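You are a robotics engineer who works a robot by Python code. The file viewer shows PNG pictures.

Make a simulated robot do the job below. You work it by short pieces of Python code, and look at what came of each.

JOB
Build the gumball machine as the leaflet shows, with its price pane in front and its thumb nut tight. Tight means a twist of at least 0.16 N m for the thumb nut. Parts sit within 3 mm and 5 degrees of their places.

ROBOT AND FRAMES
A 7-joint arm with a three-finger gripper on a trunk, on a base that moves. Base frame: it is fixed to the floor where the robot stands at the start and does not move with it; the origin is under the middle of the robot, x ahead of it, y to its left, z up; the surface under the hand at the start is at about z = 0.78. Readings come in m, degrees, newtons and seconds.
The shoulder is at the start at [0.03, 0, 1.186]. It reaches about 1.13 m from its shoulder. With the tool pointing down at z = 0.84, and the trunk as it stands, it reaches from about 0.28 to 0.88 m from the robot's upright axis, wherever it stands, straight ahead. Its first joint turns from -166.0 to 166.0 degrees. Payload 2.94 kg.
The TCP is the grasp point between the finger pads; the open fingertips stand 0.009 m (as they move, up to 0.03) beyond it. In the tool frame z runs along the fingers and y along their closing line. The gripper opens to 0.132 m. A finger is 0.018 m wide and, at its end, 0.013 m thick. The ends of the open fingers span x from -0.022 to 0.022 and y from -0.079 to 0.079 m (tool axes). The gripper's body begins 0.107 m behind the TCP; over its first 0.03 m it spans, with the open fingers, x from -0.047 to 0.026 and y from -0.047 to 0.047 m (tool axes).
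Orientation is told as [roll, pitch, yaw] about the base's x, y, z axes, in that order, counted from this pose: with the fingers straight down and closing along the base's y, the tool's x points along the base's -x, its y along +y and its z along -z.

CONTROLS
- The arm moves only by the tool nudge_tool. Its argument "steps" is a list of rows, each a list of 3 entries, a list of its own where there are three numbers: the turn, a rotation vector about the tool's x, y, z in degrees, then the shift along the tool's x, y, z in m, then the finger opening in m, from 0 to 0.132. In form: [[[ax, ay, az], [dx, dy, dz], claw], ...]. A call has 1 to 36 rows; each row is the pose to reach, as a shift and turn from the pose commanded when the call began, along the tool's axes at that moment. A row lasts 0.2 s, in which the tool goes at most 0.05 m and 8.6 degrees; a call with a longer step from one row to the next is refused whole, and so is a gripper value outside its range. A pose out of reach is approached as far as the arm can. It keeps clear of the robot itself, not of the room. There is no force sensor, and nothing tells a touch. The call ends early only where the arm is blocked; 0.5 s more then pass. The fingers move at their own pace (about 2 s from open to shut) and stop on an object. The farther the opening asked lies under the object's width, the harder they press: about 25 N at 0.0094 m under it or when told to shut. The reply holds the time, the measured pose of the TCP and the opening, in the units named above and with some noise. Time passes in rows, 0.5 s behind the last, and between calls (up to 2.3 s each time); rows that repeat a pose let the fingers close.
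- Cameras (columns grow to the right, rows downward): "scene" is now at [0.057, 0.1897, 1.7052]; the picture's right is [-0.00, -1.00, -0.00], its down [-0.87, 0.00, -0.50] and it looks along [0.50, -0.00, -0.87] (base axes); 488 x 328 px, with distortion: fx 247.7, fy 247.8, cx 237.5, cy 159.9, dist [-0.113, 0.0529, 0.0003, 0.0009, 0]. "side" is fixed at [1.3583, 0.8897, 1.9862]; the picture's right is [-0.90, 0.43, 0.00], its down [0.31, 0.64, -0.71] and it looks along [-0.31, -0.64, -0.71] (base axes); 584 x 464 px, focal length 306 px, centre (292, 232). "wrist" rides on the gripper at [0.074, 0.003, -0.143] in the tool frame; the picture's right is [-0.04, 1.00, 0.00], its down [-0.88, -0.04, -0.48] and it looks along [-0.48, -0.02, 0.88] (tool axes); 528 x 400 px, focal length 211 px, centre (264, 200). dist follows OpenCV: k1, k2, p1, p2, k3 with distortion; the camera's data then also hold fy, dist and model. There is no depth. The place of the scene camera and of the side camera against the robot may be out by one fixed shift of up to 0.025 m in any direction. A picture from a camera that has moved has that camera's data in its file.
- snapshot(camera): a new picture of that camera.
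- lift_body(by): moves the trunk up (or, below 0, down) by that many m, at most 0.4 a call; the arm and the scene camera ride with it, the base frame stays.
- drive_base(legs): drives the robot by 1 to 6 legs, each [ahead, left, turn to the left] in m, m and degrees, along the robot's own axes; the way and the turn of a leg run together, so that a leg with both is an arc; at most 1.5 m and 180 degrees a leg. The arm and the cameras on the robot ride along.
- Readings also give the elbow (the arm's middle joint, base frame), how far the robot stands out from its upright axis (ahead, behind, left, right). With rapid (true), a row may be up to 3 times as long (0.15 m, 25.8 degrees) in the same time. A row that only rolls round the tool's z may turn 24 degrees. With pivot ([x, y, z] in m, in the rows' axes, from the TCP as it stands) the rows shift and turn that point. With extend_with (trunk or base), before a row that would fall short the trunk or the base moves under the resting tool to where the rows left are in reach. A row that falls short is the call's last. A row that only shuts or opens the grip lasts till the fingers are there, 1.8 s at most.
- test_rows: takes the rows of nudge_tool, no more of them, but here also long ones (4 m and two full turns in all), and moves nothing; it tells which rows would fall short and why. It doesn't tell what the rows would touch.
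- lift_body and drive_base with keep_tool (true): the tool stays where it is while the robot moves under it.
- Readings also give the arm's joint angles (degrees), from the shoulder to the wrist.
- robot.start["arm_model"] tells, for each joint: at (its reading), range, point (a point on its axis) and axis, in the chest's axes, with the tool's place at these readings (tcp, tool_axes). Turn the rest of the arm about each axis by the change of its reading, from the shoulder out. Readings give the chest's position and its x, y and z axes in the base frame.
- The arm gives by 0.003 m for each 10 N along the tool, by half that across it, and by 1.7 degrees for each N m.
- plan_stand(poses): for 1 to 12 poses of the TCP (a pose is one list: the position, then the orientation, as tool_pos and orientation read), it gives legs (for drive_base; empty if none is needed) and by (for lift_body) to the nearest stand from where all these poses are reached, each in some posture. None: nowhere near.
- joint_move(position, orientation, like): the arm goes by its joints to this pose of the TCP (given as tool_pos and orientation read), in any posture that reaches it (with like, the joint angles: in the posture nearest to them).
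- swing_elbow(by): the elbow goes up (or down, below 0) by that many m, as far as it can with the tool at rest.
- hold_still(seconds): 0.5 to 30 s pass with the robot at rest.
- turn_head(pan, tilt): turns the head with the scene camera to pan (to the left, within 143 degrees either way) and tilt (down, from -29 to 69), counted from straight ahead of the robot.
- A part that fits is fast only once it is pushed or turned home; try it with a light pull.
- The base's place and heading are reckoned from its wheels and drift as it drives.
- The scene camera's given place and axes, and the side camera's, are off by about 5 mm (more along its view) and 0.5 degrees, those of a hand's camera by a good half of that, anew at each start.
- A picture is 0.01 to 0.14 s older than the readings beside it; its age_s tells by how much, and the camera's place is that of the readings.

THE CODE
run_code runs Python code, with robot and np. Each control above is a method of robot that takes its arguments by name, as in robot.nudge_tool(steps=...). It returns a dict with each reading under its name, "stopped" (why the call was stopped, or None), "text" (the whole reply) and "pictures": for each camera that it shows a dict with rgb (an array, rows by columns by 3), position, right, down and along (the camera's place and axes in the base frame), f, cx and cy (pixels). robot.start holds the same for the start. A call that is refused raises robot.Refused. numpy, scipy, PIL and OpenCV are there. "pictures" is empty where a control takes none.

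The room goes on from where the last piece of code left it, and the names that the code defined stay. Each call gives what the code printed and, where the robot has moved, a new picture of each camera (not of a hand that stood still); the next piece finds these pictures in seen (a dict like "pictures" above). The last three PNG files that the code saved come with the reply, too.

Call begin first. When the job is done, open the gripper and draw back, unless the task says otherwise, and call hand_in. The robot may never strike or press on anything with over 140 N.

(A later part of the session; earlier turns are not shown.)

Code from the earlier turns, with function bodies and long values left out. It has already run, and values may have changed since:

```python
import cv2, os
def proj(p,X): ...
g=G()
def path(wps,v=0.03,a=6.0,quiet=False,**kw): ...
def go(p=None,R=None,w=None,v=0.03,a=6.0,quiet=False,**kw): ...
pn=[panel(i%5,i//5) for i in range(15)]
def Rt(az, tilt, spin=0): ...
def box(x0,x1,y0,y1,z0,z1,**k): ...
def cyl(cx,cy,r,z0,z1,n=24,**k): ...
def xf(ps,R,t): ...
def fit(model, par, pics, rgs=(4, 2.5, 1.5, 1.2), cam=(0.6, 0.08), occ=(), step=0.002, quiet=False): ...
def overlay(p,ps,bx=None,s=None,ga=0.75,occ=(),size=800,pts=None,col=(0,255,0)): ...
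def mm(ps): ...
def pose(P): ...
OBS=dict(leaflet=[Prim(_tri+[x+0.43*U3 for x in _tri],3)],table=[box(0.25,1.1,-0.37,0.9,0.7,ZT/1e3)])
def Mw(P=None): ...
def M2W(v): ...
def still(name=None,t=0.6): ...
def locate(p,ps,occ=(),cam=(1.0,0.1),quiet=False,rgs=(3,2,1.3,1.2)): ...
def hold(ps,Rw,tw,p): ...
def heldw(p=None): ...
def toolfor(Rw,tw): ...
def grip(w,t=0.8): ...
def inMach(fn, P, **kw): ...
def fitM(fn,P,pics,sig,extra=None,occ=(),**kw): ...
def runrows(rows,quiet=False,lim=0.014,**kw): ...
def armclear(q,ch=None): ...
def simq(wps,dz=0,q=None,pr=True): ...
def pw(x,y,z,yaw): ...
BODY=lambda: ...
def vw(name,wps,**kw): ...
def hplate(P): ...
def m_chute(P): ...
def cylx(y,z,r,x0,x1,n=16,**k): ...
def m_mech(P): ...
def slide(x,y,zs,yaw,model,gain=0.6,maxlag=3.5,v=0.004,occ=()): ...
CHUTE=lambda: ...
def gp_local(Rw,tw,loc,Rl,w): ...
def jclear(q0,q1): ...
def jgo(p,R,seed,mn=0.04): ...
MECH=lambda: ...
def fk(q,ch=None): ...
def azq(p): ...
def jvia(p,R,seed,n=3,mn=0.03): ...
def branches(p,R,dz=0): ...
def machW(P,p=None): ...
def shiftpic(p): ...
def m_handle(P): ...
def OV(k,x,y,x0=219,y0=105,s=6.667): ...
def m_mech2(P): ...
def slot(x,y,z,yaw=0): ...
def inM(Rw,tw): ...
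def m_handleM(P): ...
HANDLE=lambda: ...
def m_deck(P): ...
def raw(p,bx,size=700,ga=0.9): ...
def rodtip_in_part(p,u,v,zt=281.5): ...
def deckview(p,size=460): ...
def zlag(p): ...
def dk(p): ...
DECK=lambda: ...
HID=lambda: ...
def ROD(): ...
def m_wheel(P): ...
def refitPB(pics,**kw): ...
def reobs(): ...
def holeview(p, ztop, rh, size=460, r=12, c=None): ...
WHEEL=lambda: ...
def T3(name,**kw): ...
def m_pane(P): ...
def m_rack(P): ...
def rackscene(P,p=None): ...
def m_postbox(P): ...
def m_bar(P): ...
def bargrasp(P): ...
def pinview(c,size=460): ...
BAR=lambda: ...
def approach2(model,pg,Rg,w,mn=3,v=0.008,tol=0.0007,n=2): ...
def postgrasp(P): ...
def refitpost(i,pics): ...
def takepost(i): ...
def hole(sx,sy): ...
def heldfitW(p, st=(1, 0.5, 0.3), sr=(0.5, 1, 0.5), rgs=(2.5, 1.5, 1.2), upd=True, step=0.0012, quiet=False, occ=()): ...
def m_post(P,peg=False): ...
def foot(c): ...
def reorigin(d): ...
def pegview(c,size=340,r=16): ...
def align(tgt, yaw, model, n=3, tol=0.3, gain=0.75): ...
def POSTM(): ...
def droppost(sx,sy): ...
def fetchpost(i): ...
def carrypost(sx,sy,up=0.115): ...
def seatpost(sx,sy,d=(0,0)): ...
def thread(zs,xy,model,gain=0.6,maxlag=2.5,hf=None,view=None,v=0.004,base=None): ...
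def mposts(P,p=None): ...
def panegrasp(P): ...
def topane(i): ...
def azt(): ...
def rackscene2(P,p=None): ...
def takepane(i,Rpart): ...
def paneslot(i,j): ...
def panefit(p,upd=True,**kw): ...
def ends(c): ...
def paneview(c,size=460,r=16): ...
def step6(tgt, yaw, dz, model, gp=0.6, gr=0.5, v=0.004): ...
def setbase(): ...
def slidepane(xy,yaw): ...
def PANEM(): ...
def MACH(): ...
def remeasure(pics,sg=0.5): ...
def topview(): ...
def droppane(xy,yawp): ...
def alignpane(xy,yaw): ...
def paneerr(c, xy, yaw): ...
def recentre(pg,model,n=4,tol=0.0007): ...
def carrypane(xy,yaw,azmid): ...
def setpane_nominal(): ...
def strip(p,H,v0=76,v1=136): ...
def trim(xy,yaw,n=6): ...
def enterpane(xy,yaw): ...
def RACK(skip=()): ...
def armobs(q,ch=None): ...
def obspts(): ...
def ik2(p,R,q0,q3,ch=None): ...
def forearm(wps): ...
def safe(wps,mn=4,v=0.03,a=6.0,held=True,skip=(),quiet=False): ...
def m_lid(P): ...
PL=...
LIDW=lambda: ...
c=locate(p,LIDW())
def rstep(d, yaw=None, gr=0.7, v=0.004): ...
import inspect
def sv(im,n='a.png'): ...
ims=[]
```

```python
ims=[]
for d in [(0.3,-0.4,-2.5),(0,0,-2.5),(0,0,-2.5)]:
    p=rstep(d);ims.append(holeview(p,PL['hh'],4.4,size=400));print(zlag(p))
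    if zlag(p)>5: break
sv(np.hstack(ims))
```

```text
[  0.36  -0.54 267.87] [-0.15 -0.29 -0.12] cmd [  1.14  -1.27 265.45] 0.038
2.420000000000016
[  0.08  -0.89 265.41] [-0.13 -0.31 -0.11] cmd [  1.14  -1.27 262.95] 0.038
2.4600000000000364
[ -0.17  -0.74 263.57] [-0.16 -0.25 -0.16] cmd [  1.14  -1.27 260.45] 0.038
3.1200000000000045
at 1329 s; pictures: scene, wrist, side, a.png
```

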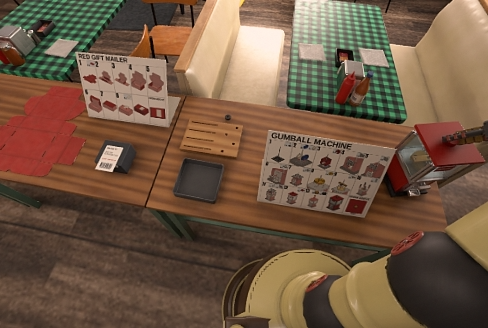

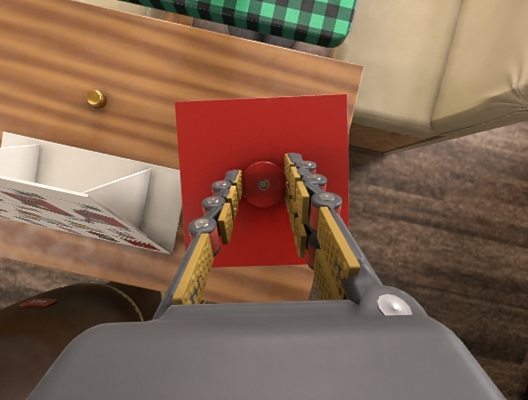

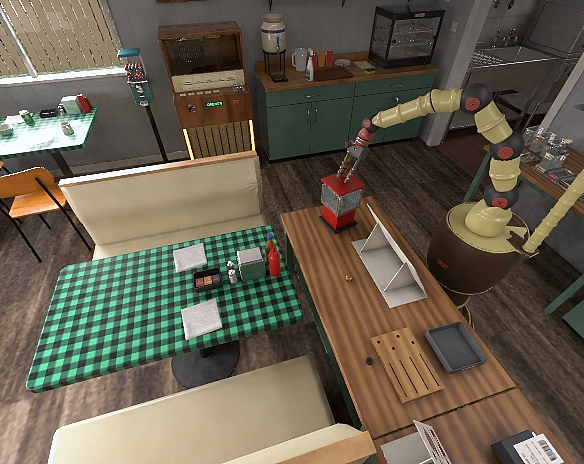

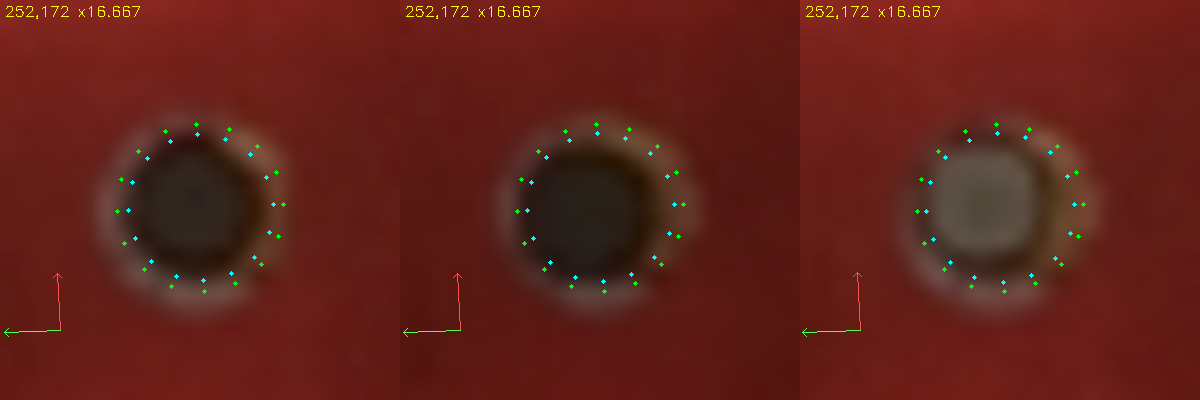

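```python
ims=[]
for d in [(0.2,0.5,-2),(0,0,-2.5),(0,0,-3)]:
    p=rstep(d);ims.append(holeview(p,PL['hh'],4.4,size=400));print(zlag(p))
    if zlag(p)>5: break
sv(np.hstack(ims))
```

```text
[  0.54  -0.24 261.77] [-0.12 -0.28 -0.16] cmd [  1.34  -0.77 258.45] 0.038
3.319999999999993
[ -0.21   0.78 258.97] [-0.09 -0.31 -0.17] cmd [  1.34  -0.77 255.95] 0.038
3.0200000000000387
[ -1.58   0.13 255.25] [-0.1  -0.26 -0.11] cmd [  1.34  -0.77 252.95] 0.038
2.3000000000000114
at 1333 s; pictures: scene, wrist, side, a.png
```

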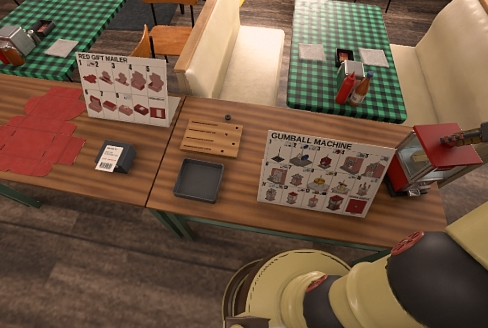

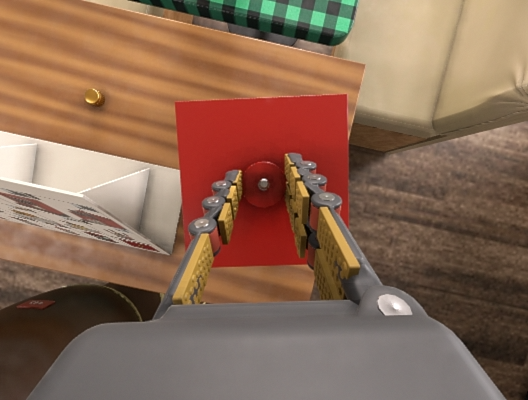

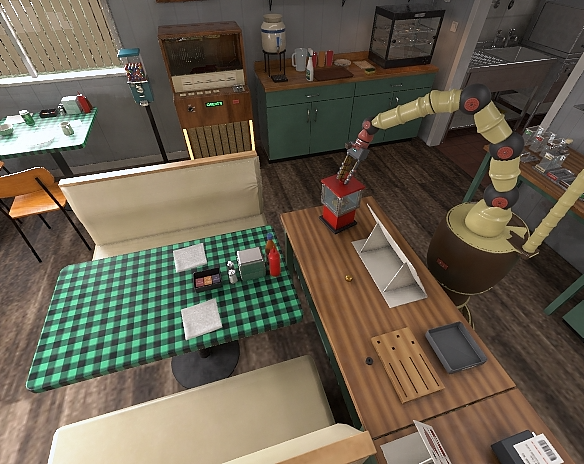

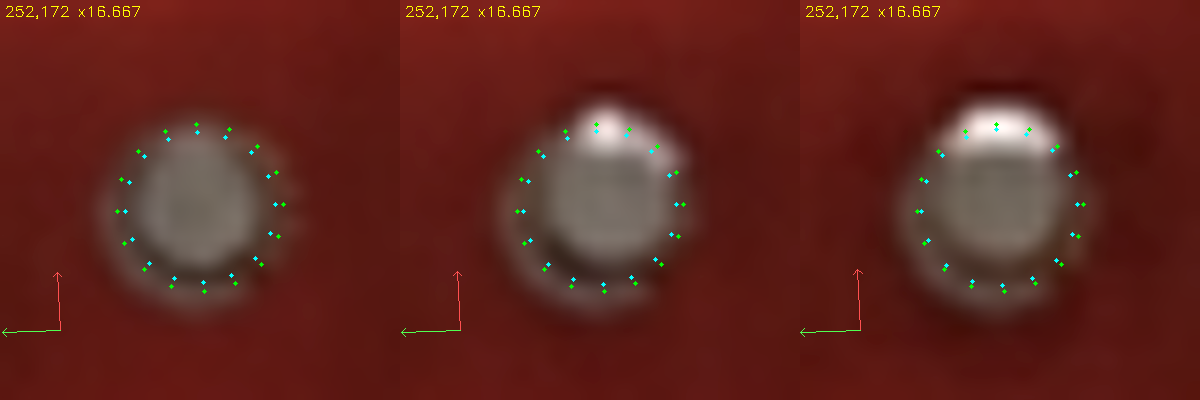

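```python
ims=[]
for i,d in enumerate([(0.9,-0.2,-2.5),(0,0,-2.5),(0,0,-2),(0,0,-2),(0,0,-2),(0,0,-2)]):
    p=rstep(d,0.0 if i==0 else None);ims.append(holeview(p,PL['hh'],4.4,size=300));print(zlag(p))
    if zlag(p)>4.6: break
sv(np.hstack(ims))
```

```text
[  0.42  -0.66 252.42] [-0.05 -0.07  0.06] cmd [  2.24  -0.97 250.45] 0.038
1.9699999999999989
[  0.33   0.01 251.06] [ 0.04 -0.01  0.14] cmd [  2.24  -0.97 247.95] 0.038
3.1100000000000136
[  1.48  -0.62 248.1 ] [-0.03 -0.07  0.12] cmd [  2.24  -0.97 245.95] 0.038
2.1500000000000057
[  0.13  -0.89 246.79] [0.09 0.16 0.18] cmd [  2.24  -0.97 243.95] 0.038
2.8400000000000034
[  0.    -0.88 244.12] [0.07 0.06 0.16] cmd [  2.24  -0.97 241.95] 0.038
2.170000000000016
[  0.86  -0.11 242.9 ] [ 0.04 -0.02  0.14] cmd [  2.24  -0.97 239.95] 0.038
2.950000000000017
at 1339 s; pictures: scene, wrist, side, a.png
```

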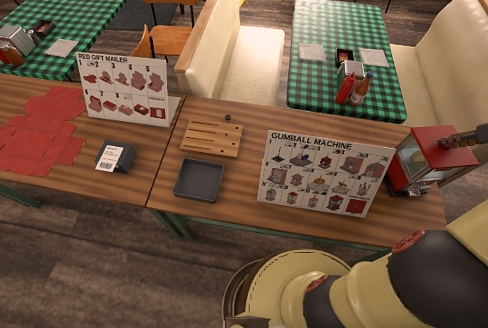

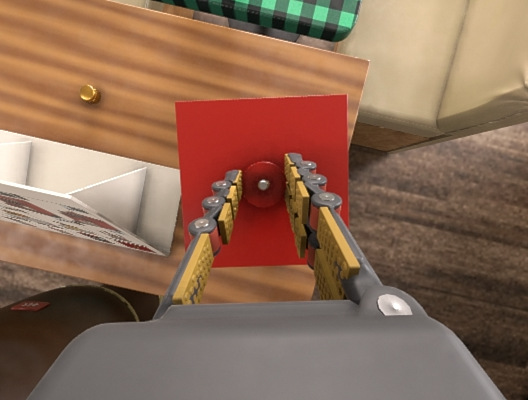

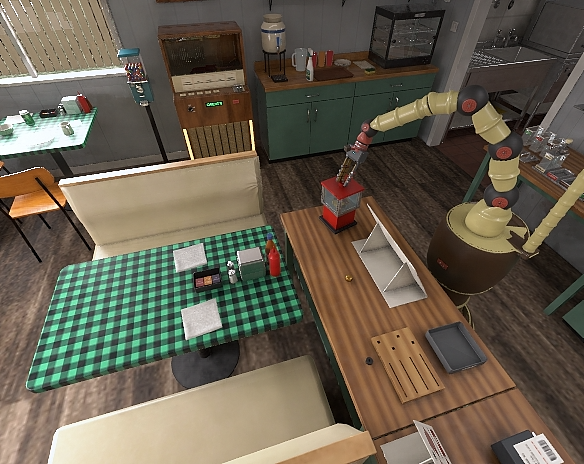

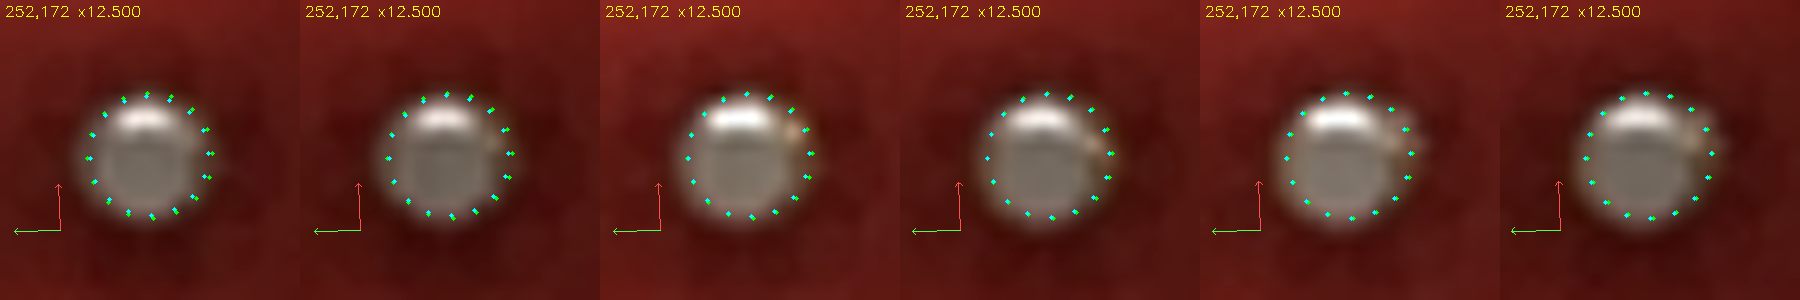

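```python
ims=[]
for i,d in enumerate([(-0.3,0.3,-1.5),(0,0,-1.5),(0,0,-1.5),(0,0,-1.5)]):
    p=rstep(d);ims.append(holeview(p,PL['hh'],4.4,size=300));print(zlag(p))
    if zlag(p)>4.6: break
sv(np.hstack(ims))
print(heldfitW(p,st=(1,1,1),sr=(1.5,1.5,1),upd=False))
```

```text
[  0.89   0.07 241.12] [-0.06 -0.02  0.16] cmd [  1.94  -0.67 238.45] 0.038
2.670000000000016
[  1.3    0.46 238.97] [ 0.06 -0.    0.16] cmd [  1.94  -0.67 236.95] 0.038
2.0200000000000102
[  1.09   0.44 238.94] [ 0.17 -0.04  0.15] cmd [  1.94  -0.67 235.45] 0.038
3.490000000000009
[  1.36   0.46 238.81] [ 0.27 -0.17  0.19] cmd [  1.94  -0.67 233.95] 0.038
4.860000000000014
fit n=433 med=0.18 x=-0.05(0.15) y=0.11(0.21) z=0.09(0.14) a=0.09(0.18) b=0.56(0.17) c=-0.22(0.08)
{'x': np.float64(-0.04835283890854164), 'y': np.float64(0.10786375735639762), 'z': np.float64(0.09227179904972742), 'a': np.float64(0.09295792814359258), 'b': np.float64(0.5556683375577074), 'c': np.float64(-0.22491974957533337)}
at 1344 s; pictures: scene, wrist, side, a.png
```

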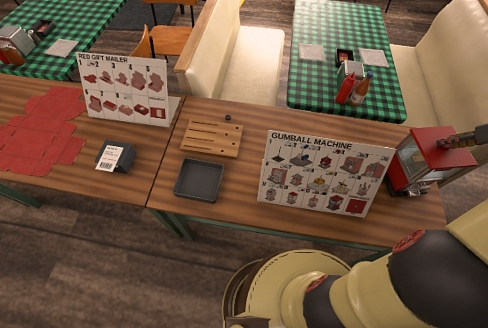

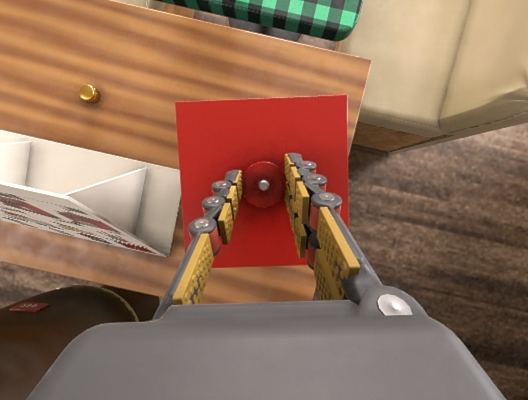

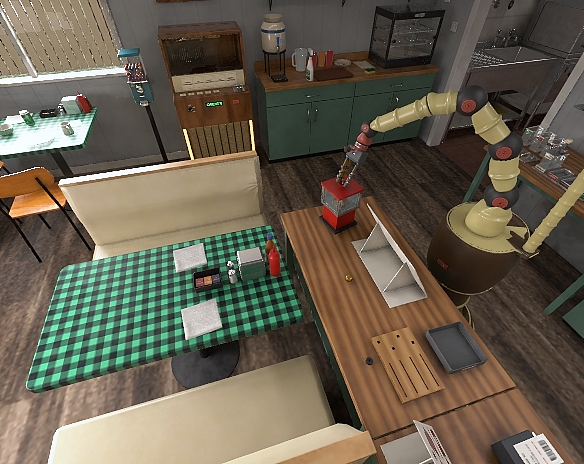

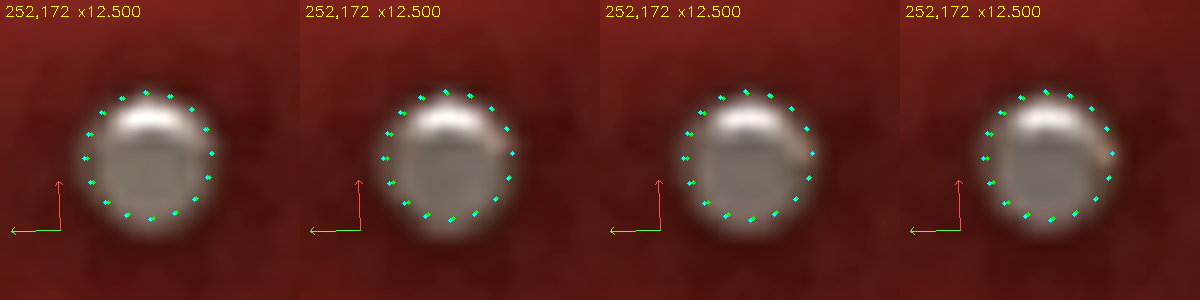

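```python
p=rstep((-0.3,0,1.8));print(inM(*heldw(p)),zlag(p))
grip(0.060,1.2)
g.held=None
p=still();print(p['width'])
go(g.pc+np.array([0,0,0.03])-0.02*g.Rc[:,2],g.Rc,v=0.02,quiet=True)
go(g.pc+np.array([0,0,0.04])-0.02*g.Rc[:,2],g.Rc,0.09,v=0.04,quiet=True)
p=still()
print(g.pc,g.w)
```

```text
(array([  1.33,   0.46, 238.81]), array([ 0.27, -0.18,  0.19])) 3.0600000000000023
width 0.0597
0.0597
[ 0.5515 -0.1566  1.1766] 0.09
at 1350 s; pictures: scene, wrist, side
```

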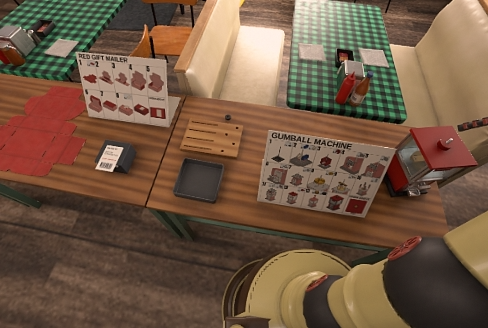

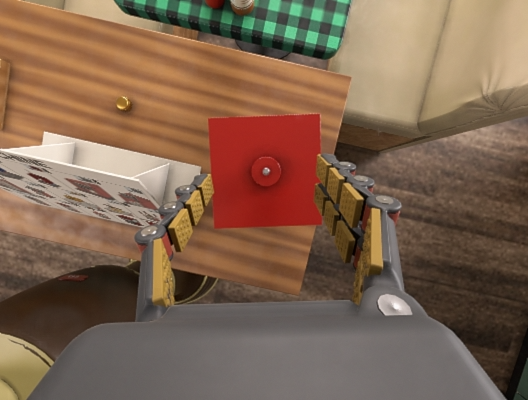

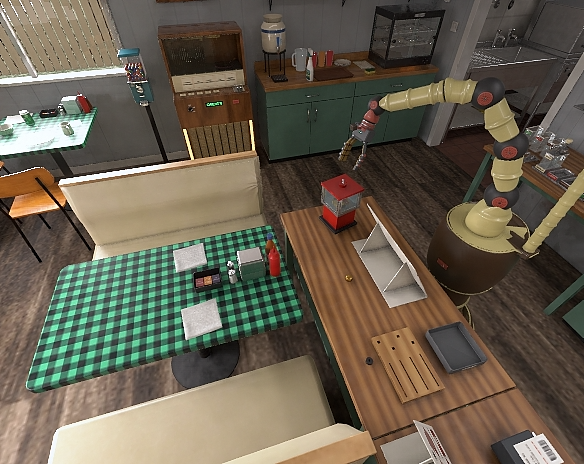

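```python
g.pics['lidtop']=p
print(type(OBS)); 
for k,v in (OBS.items() if isinstance(OBS,dict) else enumerate(OBS)): print(k, v if not callable(v) else 'fn')
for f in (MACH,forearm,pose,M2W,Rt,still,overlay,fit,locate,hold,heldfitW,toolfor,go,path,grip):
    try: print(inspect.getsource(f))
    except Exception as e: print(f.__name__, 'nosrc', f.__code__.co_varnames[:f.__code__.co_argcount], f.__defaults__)
print(p['q'])
```

```text
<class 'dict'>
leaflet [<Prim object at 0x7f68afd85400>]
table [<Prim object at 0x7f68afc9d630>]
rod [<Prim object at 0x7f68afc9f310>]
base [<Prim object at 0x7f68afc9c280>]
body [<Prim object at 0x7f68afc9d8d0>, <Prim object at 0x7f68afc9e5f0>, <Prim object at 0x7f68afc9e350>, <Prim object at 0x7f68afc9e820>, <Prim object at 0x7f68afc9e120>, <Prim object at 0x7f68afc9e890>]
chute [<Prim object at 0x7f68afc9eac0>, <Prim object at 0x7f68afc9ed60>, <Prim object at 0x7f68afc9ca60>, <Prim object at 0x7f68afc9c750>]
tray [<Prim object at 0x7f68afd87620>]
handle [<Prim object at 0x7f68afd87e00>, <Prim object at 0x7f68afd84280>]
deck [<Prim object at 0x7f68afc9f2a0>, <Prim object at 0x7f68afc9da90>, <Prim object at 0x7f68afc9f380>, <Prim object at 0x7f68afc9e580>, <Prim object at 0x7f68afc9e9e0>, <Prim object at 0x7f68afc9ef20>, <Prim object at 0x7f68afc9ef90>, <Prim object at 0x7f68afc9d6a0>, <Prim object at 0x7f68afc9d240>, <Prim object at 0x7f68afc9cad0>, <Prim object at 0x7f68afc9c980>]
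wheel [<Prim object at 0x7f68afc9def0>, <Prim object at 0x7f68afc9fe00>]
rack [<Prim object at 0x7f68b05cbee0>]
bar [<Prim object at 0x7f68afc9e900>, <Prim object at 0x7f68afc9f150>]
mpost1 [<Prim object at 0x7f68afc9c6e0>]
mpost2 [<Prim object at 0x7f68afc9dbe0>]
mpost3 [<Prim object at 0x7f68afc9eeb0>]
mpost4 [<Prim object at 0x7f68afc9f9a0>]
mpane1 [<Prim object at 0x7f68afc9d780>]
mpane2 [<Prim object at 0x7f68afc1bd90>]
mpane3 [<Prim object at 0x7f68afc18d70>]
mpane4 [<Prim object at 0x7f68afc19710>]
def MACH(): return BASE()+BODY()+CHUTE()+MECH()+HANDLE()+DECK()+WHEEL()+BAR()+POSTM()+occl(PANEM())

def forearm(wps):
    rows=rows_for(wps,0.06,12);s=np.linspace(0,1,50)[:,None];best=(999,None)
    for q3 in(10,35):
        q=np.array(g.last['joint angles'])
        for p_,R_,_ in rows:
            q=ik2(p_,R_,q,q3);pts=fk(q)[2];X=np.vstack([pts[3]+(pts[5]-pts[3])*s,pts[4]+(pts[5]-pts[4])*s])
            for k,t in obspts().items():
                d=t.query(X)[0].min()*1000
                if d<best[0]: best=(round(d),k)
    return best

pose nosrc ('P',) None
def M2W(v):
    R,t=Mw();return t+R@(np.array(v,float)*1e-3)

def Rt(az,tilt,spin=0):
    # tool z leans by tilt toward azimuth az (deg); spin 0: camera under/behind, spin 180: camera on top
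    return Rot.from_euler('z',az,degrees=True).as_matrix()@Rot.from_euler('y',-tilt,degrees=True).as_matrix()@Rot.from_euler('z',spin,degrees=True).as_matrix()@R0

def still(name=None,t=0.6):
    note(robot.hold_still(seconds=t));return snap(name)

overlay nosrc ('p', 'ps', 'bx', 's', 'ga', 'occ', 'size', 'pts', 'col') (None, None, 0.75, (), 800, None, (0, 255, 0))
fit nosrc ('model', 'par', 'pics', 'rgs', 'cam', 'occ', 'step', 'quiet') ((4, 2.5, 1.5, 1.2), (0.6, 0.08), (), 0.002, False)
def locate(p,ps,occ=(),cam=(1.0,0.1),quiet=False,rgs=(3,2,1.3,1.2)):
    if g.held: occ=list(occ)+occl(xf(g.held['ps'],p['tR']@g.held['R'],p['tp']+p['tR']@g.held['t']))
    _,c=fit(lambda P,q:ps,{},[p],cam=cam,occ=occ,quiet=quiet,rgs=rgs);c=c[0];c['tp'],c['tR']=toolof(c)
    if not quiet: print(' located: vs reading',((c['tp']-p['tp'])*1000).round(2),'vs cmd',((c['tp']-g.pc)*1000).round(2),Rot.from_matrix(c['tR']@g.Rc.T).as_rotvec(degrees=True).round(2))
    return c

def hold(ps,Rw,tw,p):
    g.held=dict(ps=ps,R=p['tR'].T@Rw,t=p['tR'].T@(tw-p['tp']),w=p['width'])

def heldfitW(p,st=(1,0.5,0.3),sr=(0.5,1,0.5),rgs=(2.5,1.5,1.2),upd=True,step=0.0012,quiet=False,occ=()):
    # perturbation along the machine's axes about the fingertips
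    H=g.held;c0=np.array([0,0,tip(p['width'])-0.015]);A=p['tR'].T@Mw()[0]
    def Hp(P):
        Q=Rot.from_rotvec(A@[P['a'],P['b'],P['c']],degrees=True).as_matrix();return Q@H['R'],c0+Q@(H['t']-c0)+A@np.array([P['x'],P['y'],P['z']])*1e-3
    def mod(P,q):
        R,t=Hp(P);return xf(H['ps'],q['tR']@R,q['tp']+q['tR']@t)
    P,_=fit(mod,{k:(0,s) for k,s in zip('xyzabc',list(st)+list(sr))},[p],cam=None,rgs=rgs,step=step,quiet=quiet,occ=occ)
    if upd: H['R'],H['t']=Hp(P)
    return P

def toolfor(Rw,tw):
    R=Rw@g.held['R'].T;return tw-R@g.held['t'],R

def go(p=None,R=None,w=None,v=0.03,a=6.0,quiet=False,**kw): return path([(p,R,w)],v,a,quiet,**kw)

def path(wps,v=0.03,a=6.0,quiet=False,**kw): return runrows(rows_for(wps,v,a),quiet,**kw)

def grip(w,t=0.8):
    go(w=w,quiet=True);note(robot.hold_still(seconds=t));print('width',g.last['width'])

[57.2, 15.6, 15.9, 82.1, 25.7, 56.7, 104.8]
at 1350 s; pictures: none, as the robot has not moved
```

```python
KL=dict(PL);KL.update(x=0.3,y=0.0,z=238.9,yaw=0.2)
def LID(): return inMach(m_lid,KL)(KL)
OBS['lid']=xf(mm([box(-80.5,80.5,-80.5,80.5,-10.5,0),cyl(0,0,20,0,17.3,16)]),Mw()[0],M2W((0,0,238.9)))
print(obspts().keys())
```

```text
dict_keys(['leaflet', 'rod', 'base', 'body', 'chute', 'handle', 'deck', 'wheel', 'bar', 'mpost1', 'mpost2', 'mpost3', 'mpost4', 'mpane1', 'mpane2', 'mpane3', 'mpane4', 'lid'])
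at 1350 s; pictures: none, as the robot has not moved
```

```python
ph=M2W((-130,0,400))
safe([(ph,Rt(6,24,180),0.09)],quiet=True,v=0.05)
safe([(ph,Rt(6,24,90),0.09)],quiet=True,a=12)
safe([(ph,Rt(6,24,0),0.09)],quiet=True,a=12)
print(g.last['joint angles'])
p=vw('lidf',[(M2W((-135,0,330)),Rt(6,50,0),0.1),(M2W((-135,0,260)),Rt(6,62,0),0.12)])
c=locate(p,MACH()+LID())
sv(np.hstack([raw(p,(264,170,130),800),overlay(c,MACH()+LID(),(134,40,394,300))]))
```

```text
clear {} would fall short: row 1 (row 1: joint 7 at its end (1 is at the shoulder); short by 0.0 m and 12.0 degrees; another posture of the arm reaches the last pose; with extend_with the robot looks for a place from which the rows are in reach)
{}
Traceback (most recent call last):
  File "code205", line 3, in <module>
    safe([(ph,Rt(6,24,90),0.09)],quiet=True,a=12)
    ~~~~^^^^^^^^^^^^^^^^^^^^^^^^^^^^^^^^^^^^^^^^^
  File "code185", line 30, in safe
    return _safe(wps,mn,v,a,held,skip,quiet)
  File "code26", line 50, in safe
    if (c and min(c.values())<mn) or 'every row' not in t: print(c);raise RuntimeError('not safe')
                                                                    ^^^^^^^^^^^^^^^^^^^^^^^^^^^^^^
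RuntimeError: not safe
at 1351 s; pictures: scene, wrist, side
```

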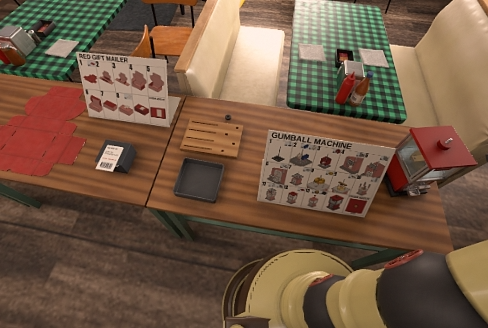

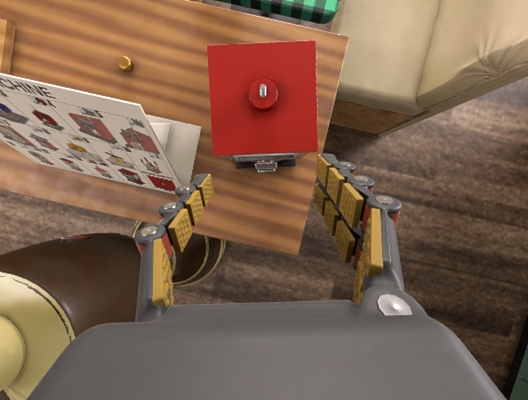

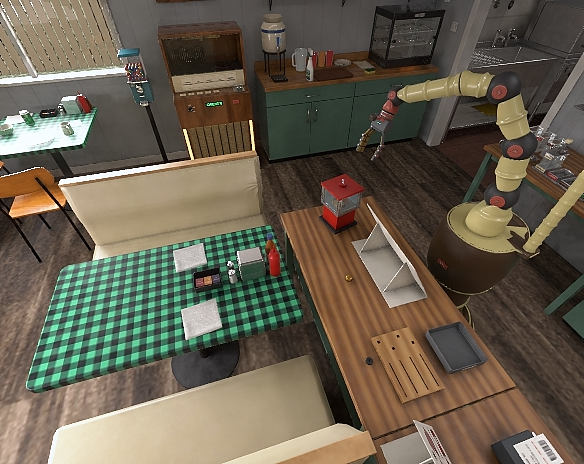

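```python
safe([(ph,Rt(6,24,270),0.09)],quiet=True,a=12)
safe([(ph,Rt(6,24,0),0.09)],quiet=True,a=12)
print(g.last['joint angles'])
p=vw('lidf',[(M2W((-135,0,330)),Rt(6,50,0),0.1),(M2W((-135,0,260)),Rt(6,62,0),0.12)])
c=locate(p,MACH()+LID())
A=raw(p,(264,170,130),800);B=overlay(c,MACH()+LID(),(134,40,394,300))
print(A.shape,B.shape)
sv(A,'a.png');sv(B,'b.png')
```

```text
[67.1, 6.1, 24.8, 82.0, 26.4, 61.8, -84.3]
lidf [80.3, 12.5, 44.0, 84.7, 74.9, 66.2, -137.3]
fit n=1291 med=0.24 
 located: vs reading [ 0.58  0.73 -1.79] vs cmd [-0.58 -1.87  0.05] [-0.22 -0.18  0.25]
(800, 800, 3) (800, 800, 3)
at 1359 s; pictures: scene, wrist, side, a.png, b.png
```

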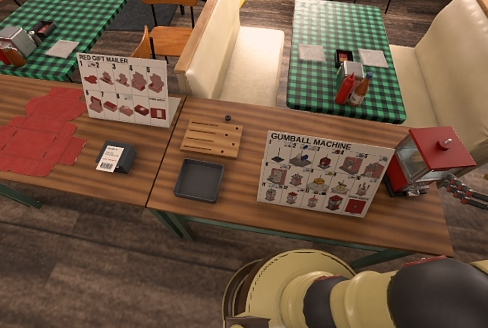

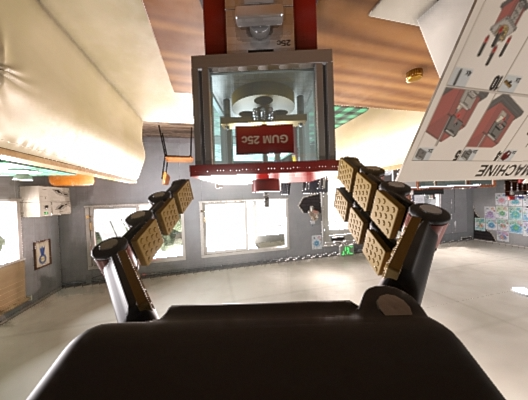

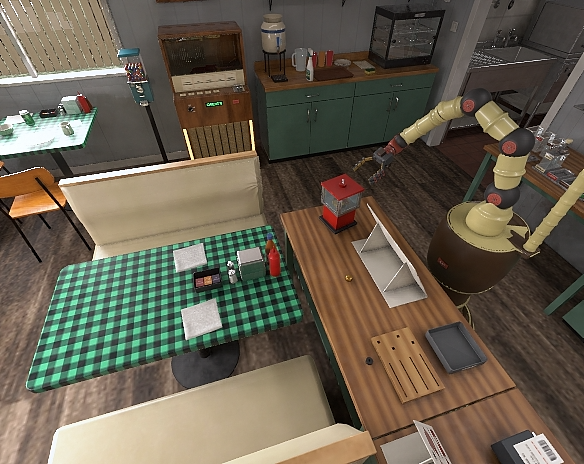

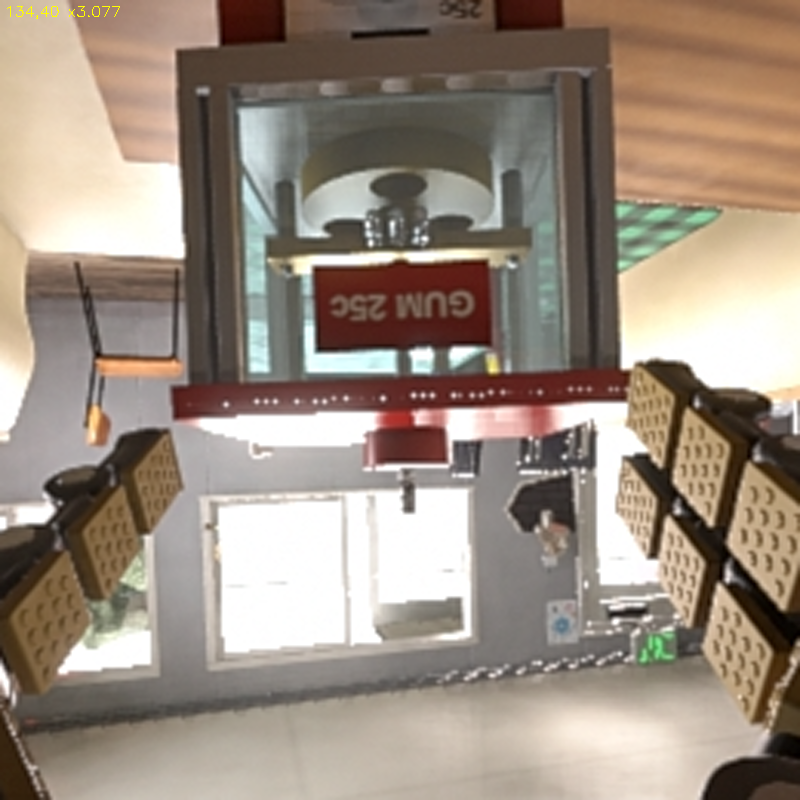

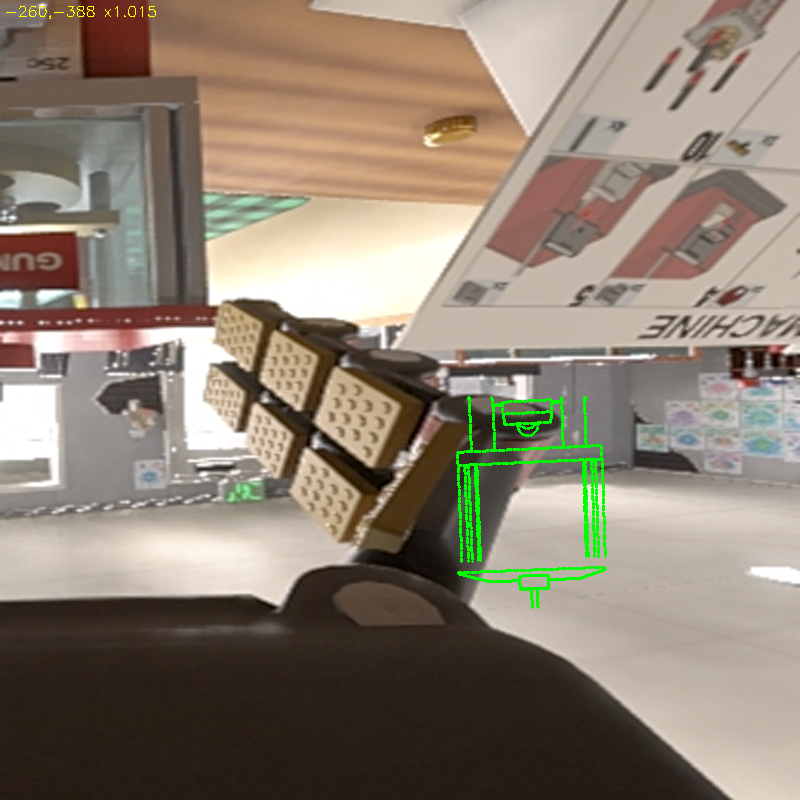

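```python
Q,cs,mod=fitM(m_lid,{k:v for k,v in KL.items()},[p],dict(x=1,y=1,z=2,yaw=1),extra=MACH,cam=(1.2,0.15))
sv(overlay(cs[0],mod,(264,135,95)),'a.png')
```

```text
fit n=1364 med=0.22 x=0.11(0.86) y=-1.08(0.28) z=241.47(0.15) yaw=-0.01(0.47)
at 1359 s; pictures: a.png
```

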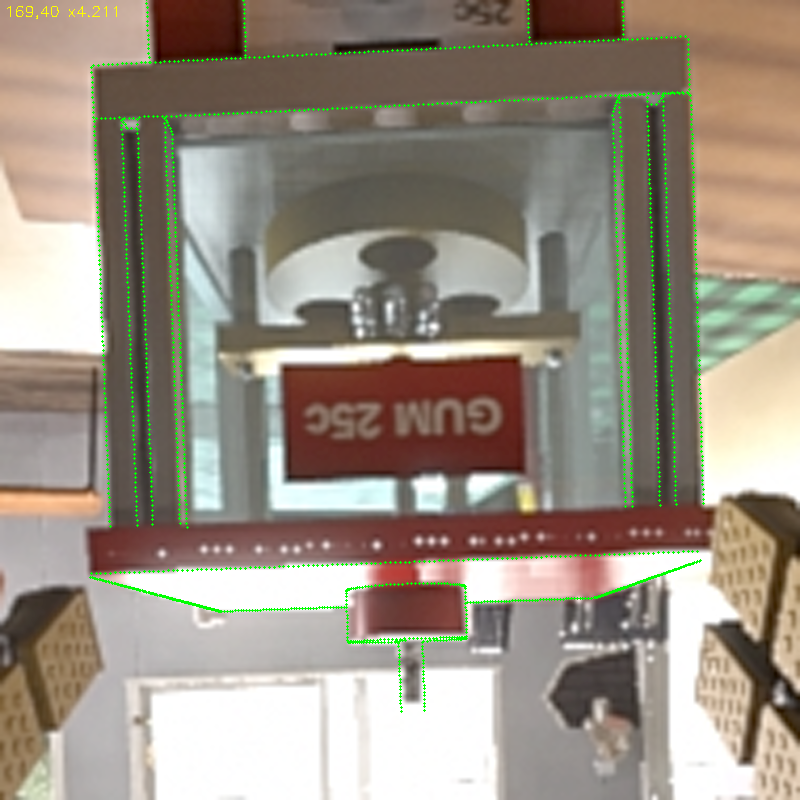

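```python
p2=vw('lidf2',[(M2W((-110,0,320)),Rt(6,45,0),0.12)])
p3=vw('lidf3',[(M2W((-70,0,345)),Rt(6,30,0),0.12)])
Q,cs,mod=fitM(m_lid,dict(KL,z=240.5),[g.pics['lidf'],p2,p3],dict(x=1,y=1,z=2,yaw=1,hh=2,t=2),extra=MACH,cam=(1.2,0.15))
sv(np.hstack([overlay(c,mod,tuple(proj(c,M2W((0,0,240))[None])[0].round().astype(int))+(95,)) for c in cs[1:]]),'a.png')
sv(np.hstack([overlay(c,mod,tuple(proj(c,M2W((0,0,265))[None])[0].round().astype(int))+(25,),size=600) for c in cs]),'b.png')
```

```text
lidf2 [73.2, 6.7, 35.6, 86.4, 56.9, 56.7, -114.1]
lidf3 [63.7, 8.8, 28.3, 83.1, 35.9, 53.4, -89.6]
fit n=4501 med=0.23 x=2.48(0.19) y=-0.16(0.09) z=241.02(0.12) yaw=-0.14(0.09) t=10.50(2.00) hh=16.55(0.15)
at 1363 s; pictures: scene, wrist, side, a.png, b.png
```

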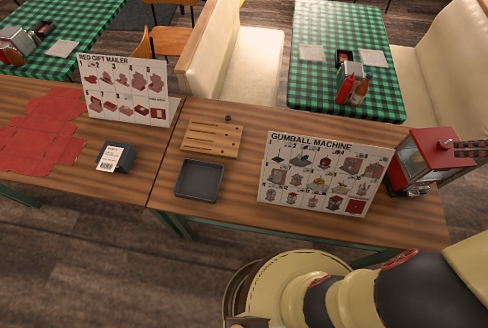

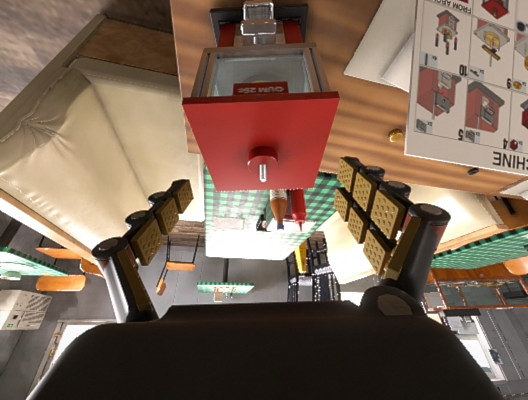

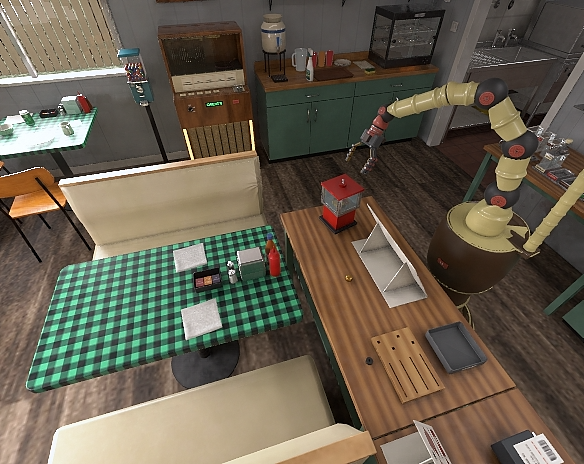

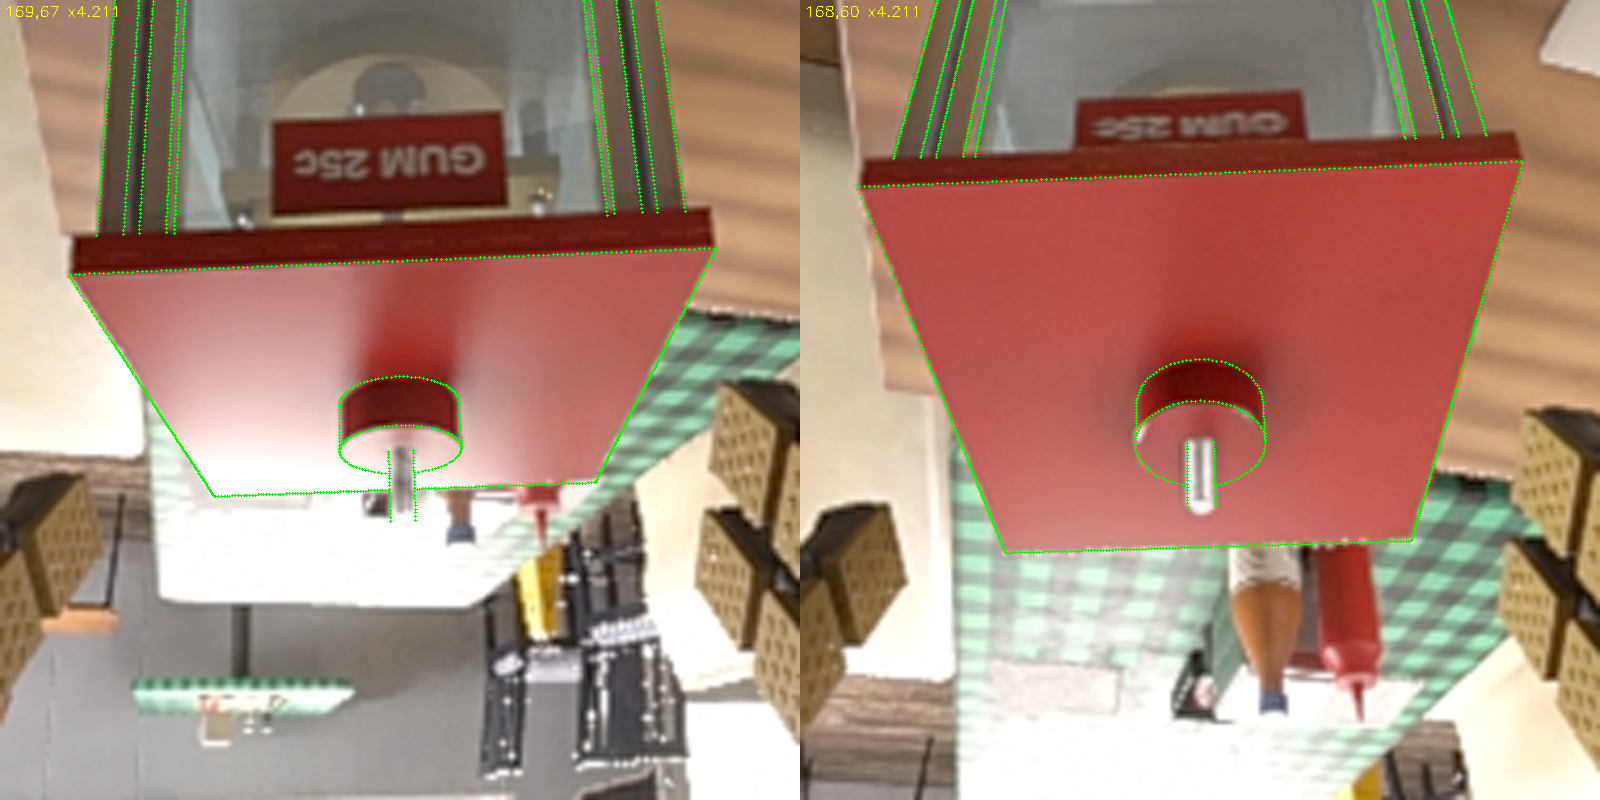

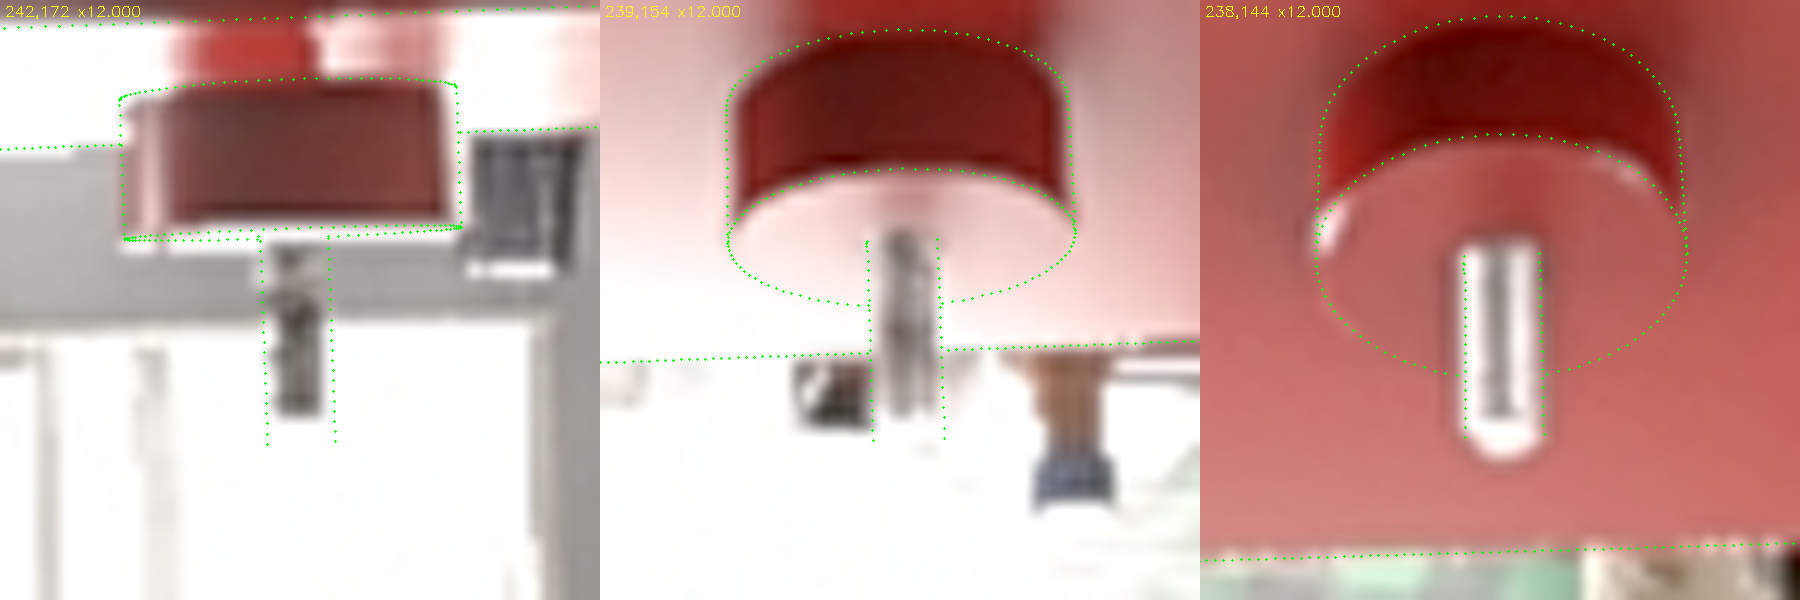

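```python
KL.update(x=1.2,y=-0.1,z=240.8,yaw=-0.1,hh=17.0)
OBS['lid']=xf(mm([box(-81,81,-81,81,-11,0),cyl(0,0,20,0,17.3,16)]),Mw()[0],M2W((1,0,241)))
print(type(pn), (list(pn.keys()) if isinstance(pn,dict) else len(pn)))
x=pn[13] if isinstance(pn,dict) else pn[12]
print(type(x), getattr(x,'shape',None))
y=pn[12] if isinstance(pn,dict) else pn[11]
sv(np.hstack([cv2.resize(np.array(k),None,fx=2,fy=2,interpolation=cv2.INTER_CUBIC) for k in (y,x)]))
print(list(g.pics.keys()))
```

```text
<class 'list'> 15
<class 'numpy.ndarray'> (600, 562, 3)
['L0', 's1', 's2', 's3', 'c0', 'c1', 'c2', 'c3', 'c4', 'c5', 'c6', 'c7', 'c8', 'b0', 'b1', 'b2', 'f0', 'f1', 'f2', 'f3', 'f4', 'f5', 'k0', 'k1', 'k2', 'fp', 'r0', 'r1', 'r2', 'r3', 'r4', 'r5', 'x0', 'x1', 'x2', 'x3', 'h0', 'd0', 'd1', 'd2', 'd3', 'd4', 'd5', 'm0', 'm1', 'm2', 'u0', 'u1', 'u2', 'u3', 'n0', 'n1', 'n2', 'n3', 'n4', 'n5', 'n6', 'z0', 'z1', 'a0', 'a1', 'a2', 'a3', 'a4', 'a5', 'a6', 'a7', 'a8', 'e0', 'e1', 'e2', 'e3', 'e4', 'e5', 'e6', 'e7', 'e8', 'w0', 'w1', 'w2', 'w3', 'w4', 'w5', 'w6', 't0', 't1', 't2', 't3', 't4', 't5', 't6', 't7', 'p0', 'pp', 'q0', 'q1', 'q2', 'p1', 'q3', 'l0', 'l1', 'l2', 'l3', 'l4', 'wrist', 'lidtop', 'lidf', 'lidf2', 'lidf3']
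at 1363 s; pictures: none, as the robot has not moved
```

```python
sv(np.hstack([pn[11],pn[12],pn[13]]),'panels.png')
```

```text
at 1363 s; pictures: panels.png
```

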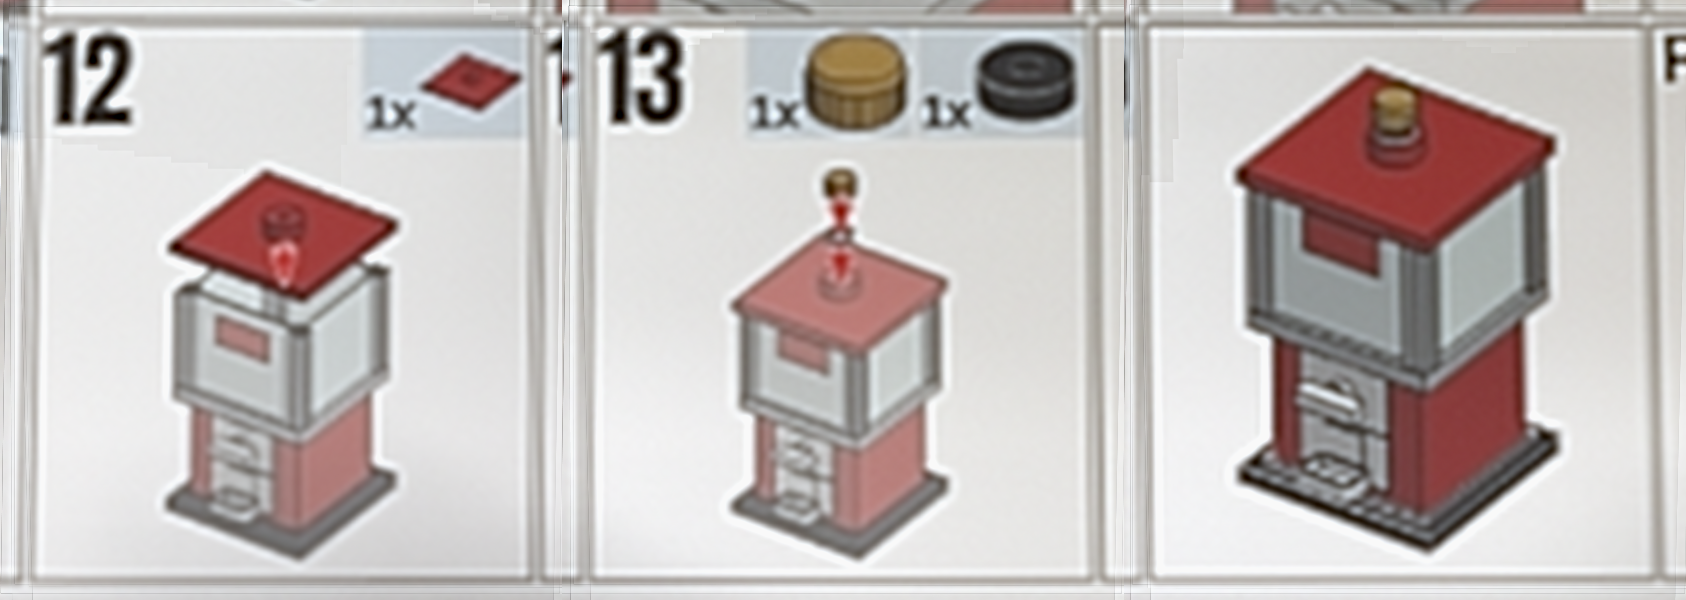

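```python
ph=np.array([0.52,-0.14,1.22])
safe([(ph,Rt(6,20,0),0.07)],quiet=True,v=0.05)
safe([(ph,Rt(6,20,270),0.07)],quiet=True,a=12)
safe([(ph,Rt(6,20,180),0.07)],quiet=True,a=12)
print(g.last['joint angles'])
safe([(np.array([0.70,0.15,1.22]),Rt(20,20,180),0.07),(np.array([0.82,0.56,1.18]),Rt(40,20,180),0.07)],quiet=True,v=0.05)
p=vw('ws0',[(np.array([0.865,0.575,0.90]),Rt(40,20,180),0.07)])
uv=proj(p,np.array([[0.880,0.589,0.79]]))[0].round().astype(int);print(uv)
sv(raw(p,(uv[0],uv[1],30),700),'w0.png')
```

```text
[57.5, 11.7, 15.5, 81.7, 20.2, 63.0, 109.1]
ws0 [-12.9, 41.1, 23.2, 66.9, 16.6, 31.2, 140.6]
[262 166]
at 1376 s; pictures: scene, wrist, side, w0.png
```

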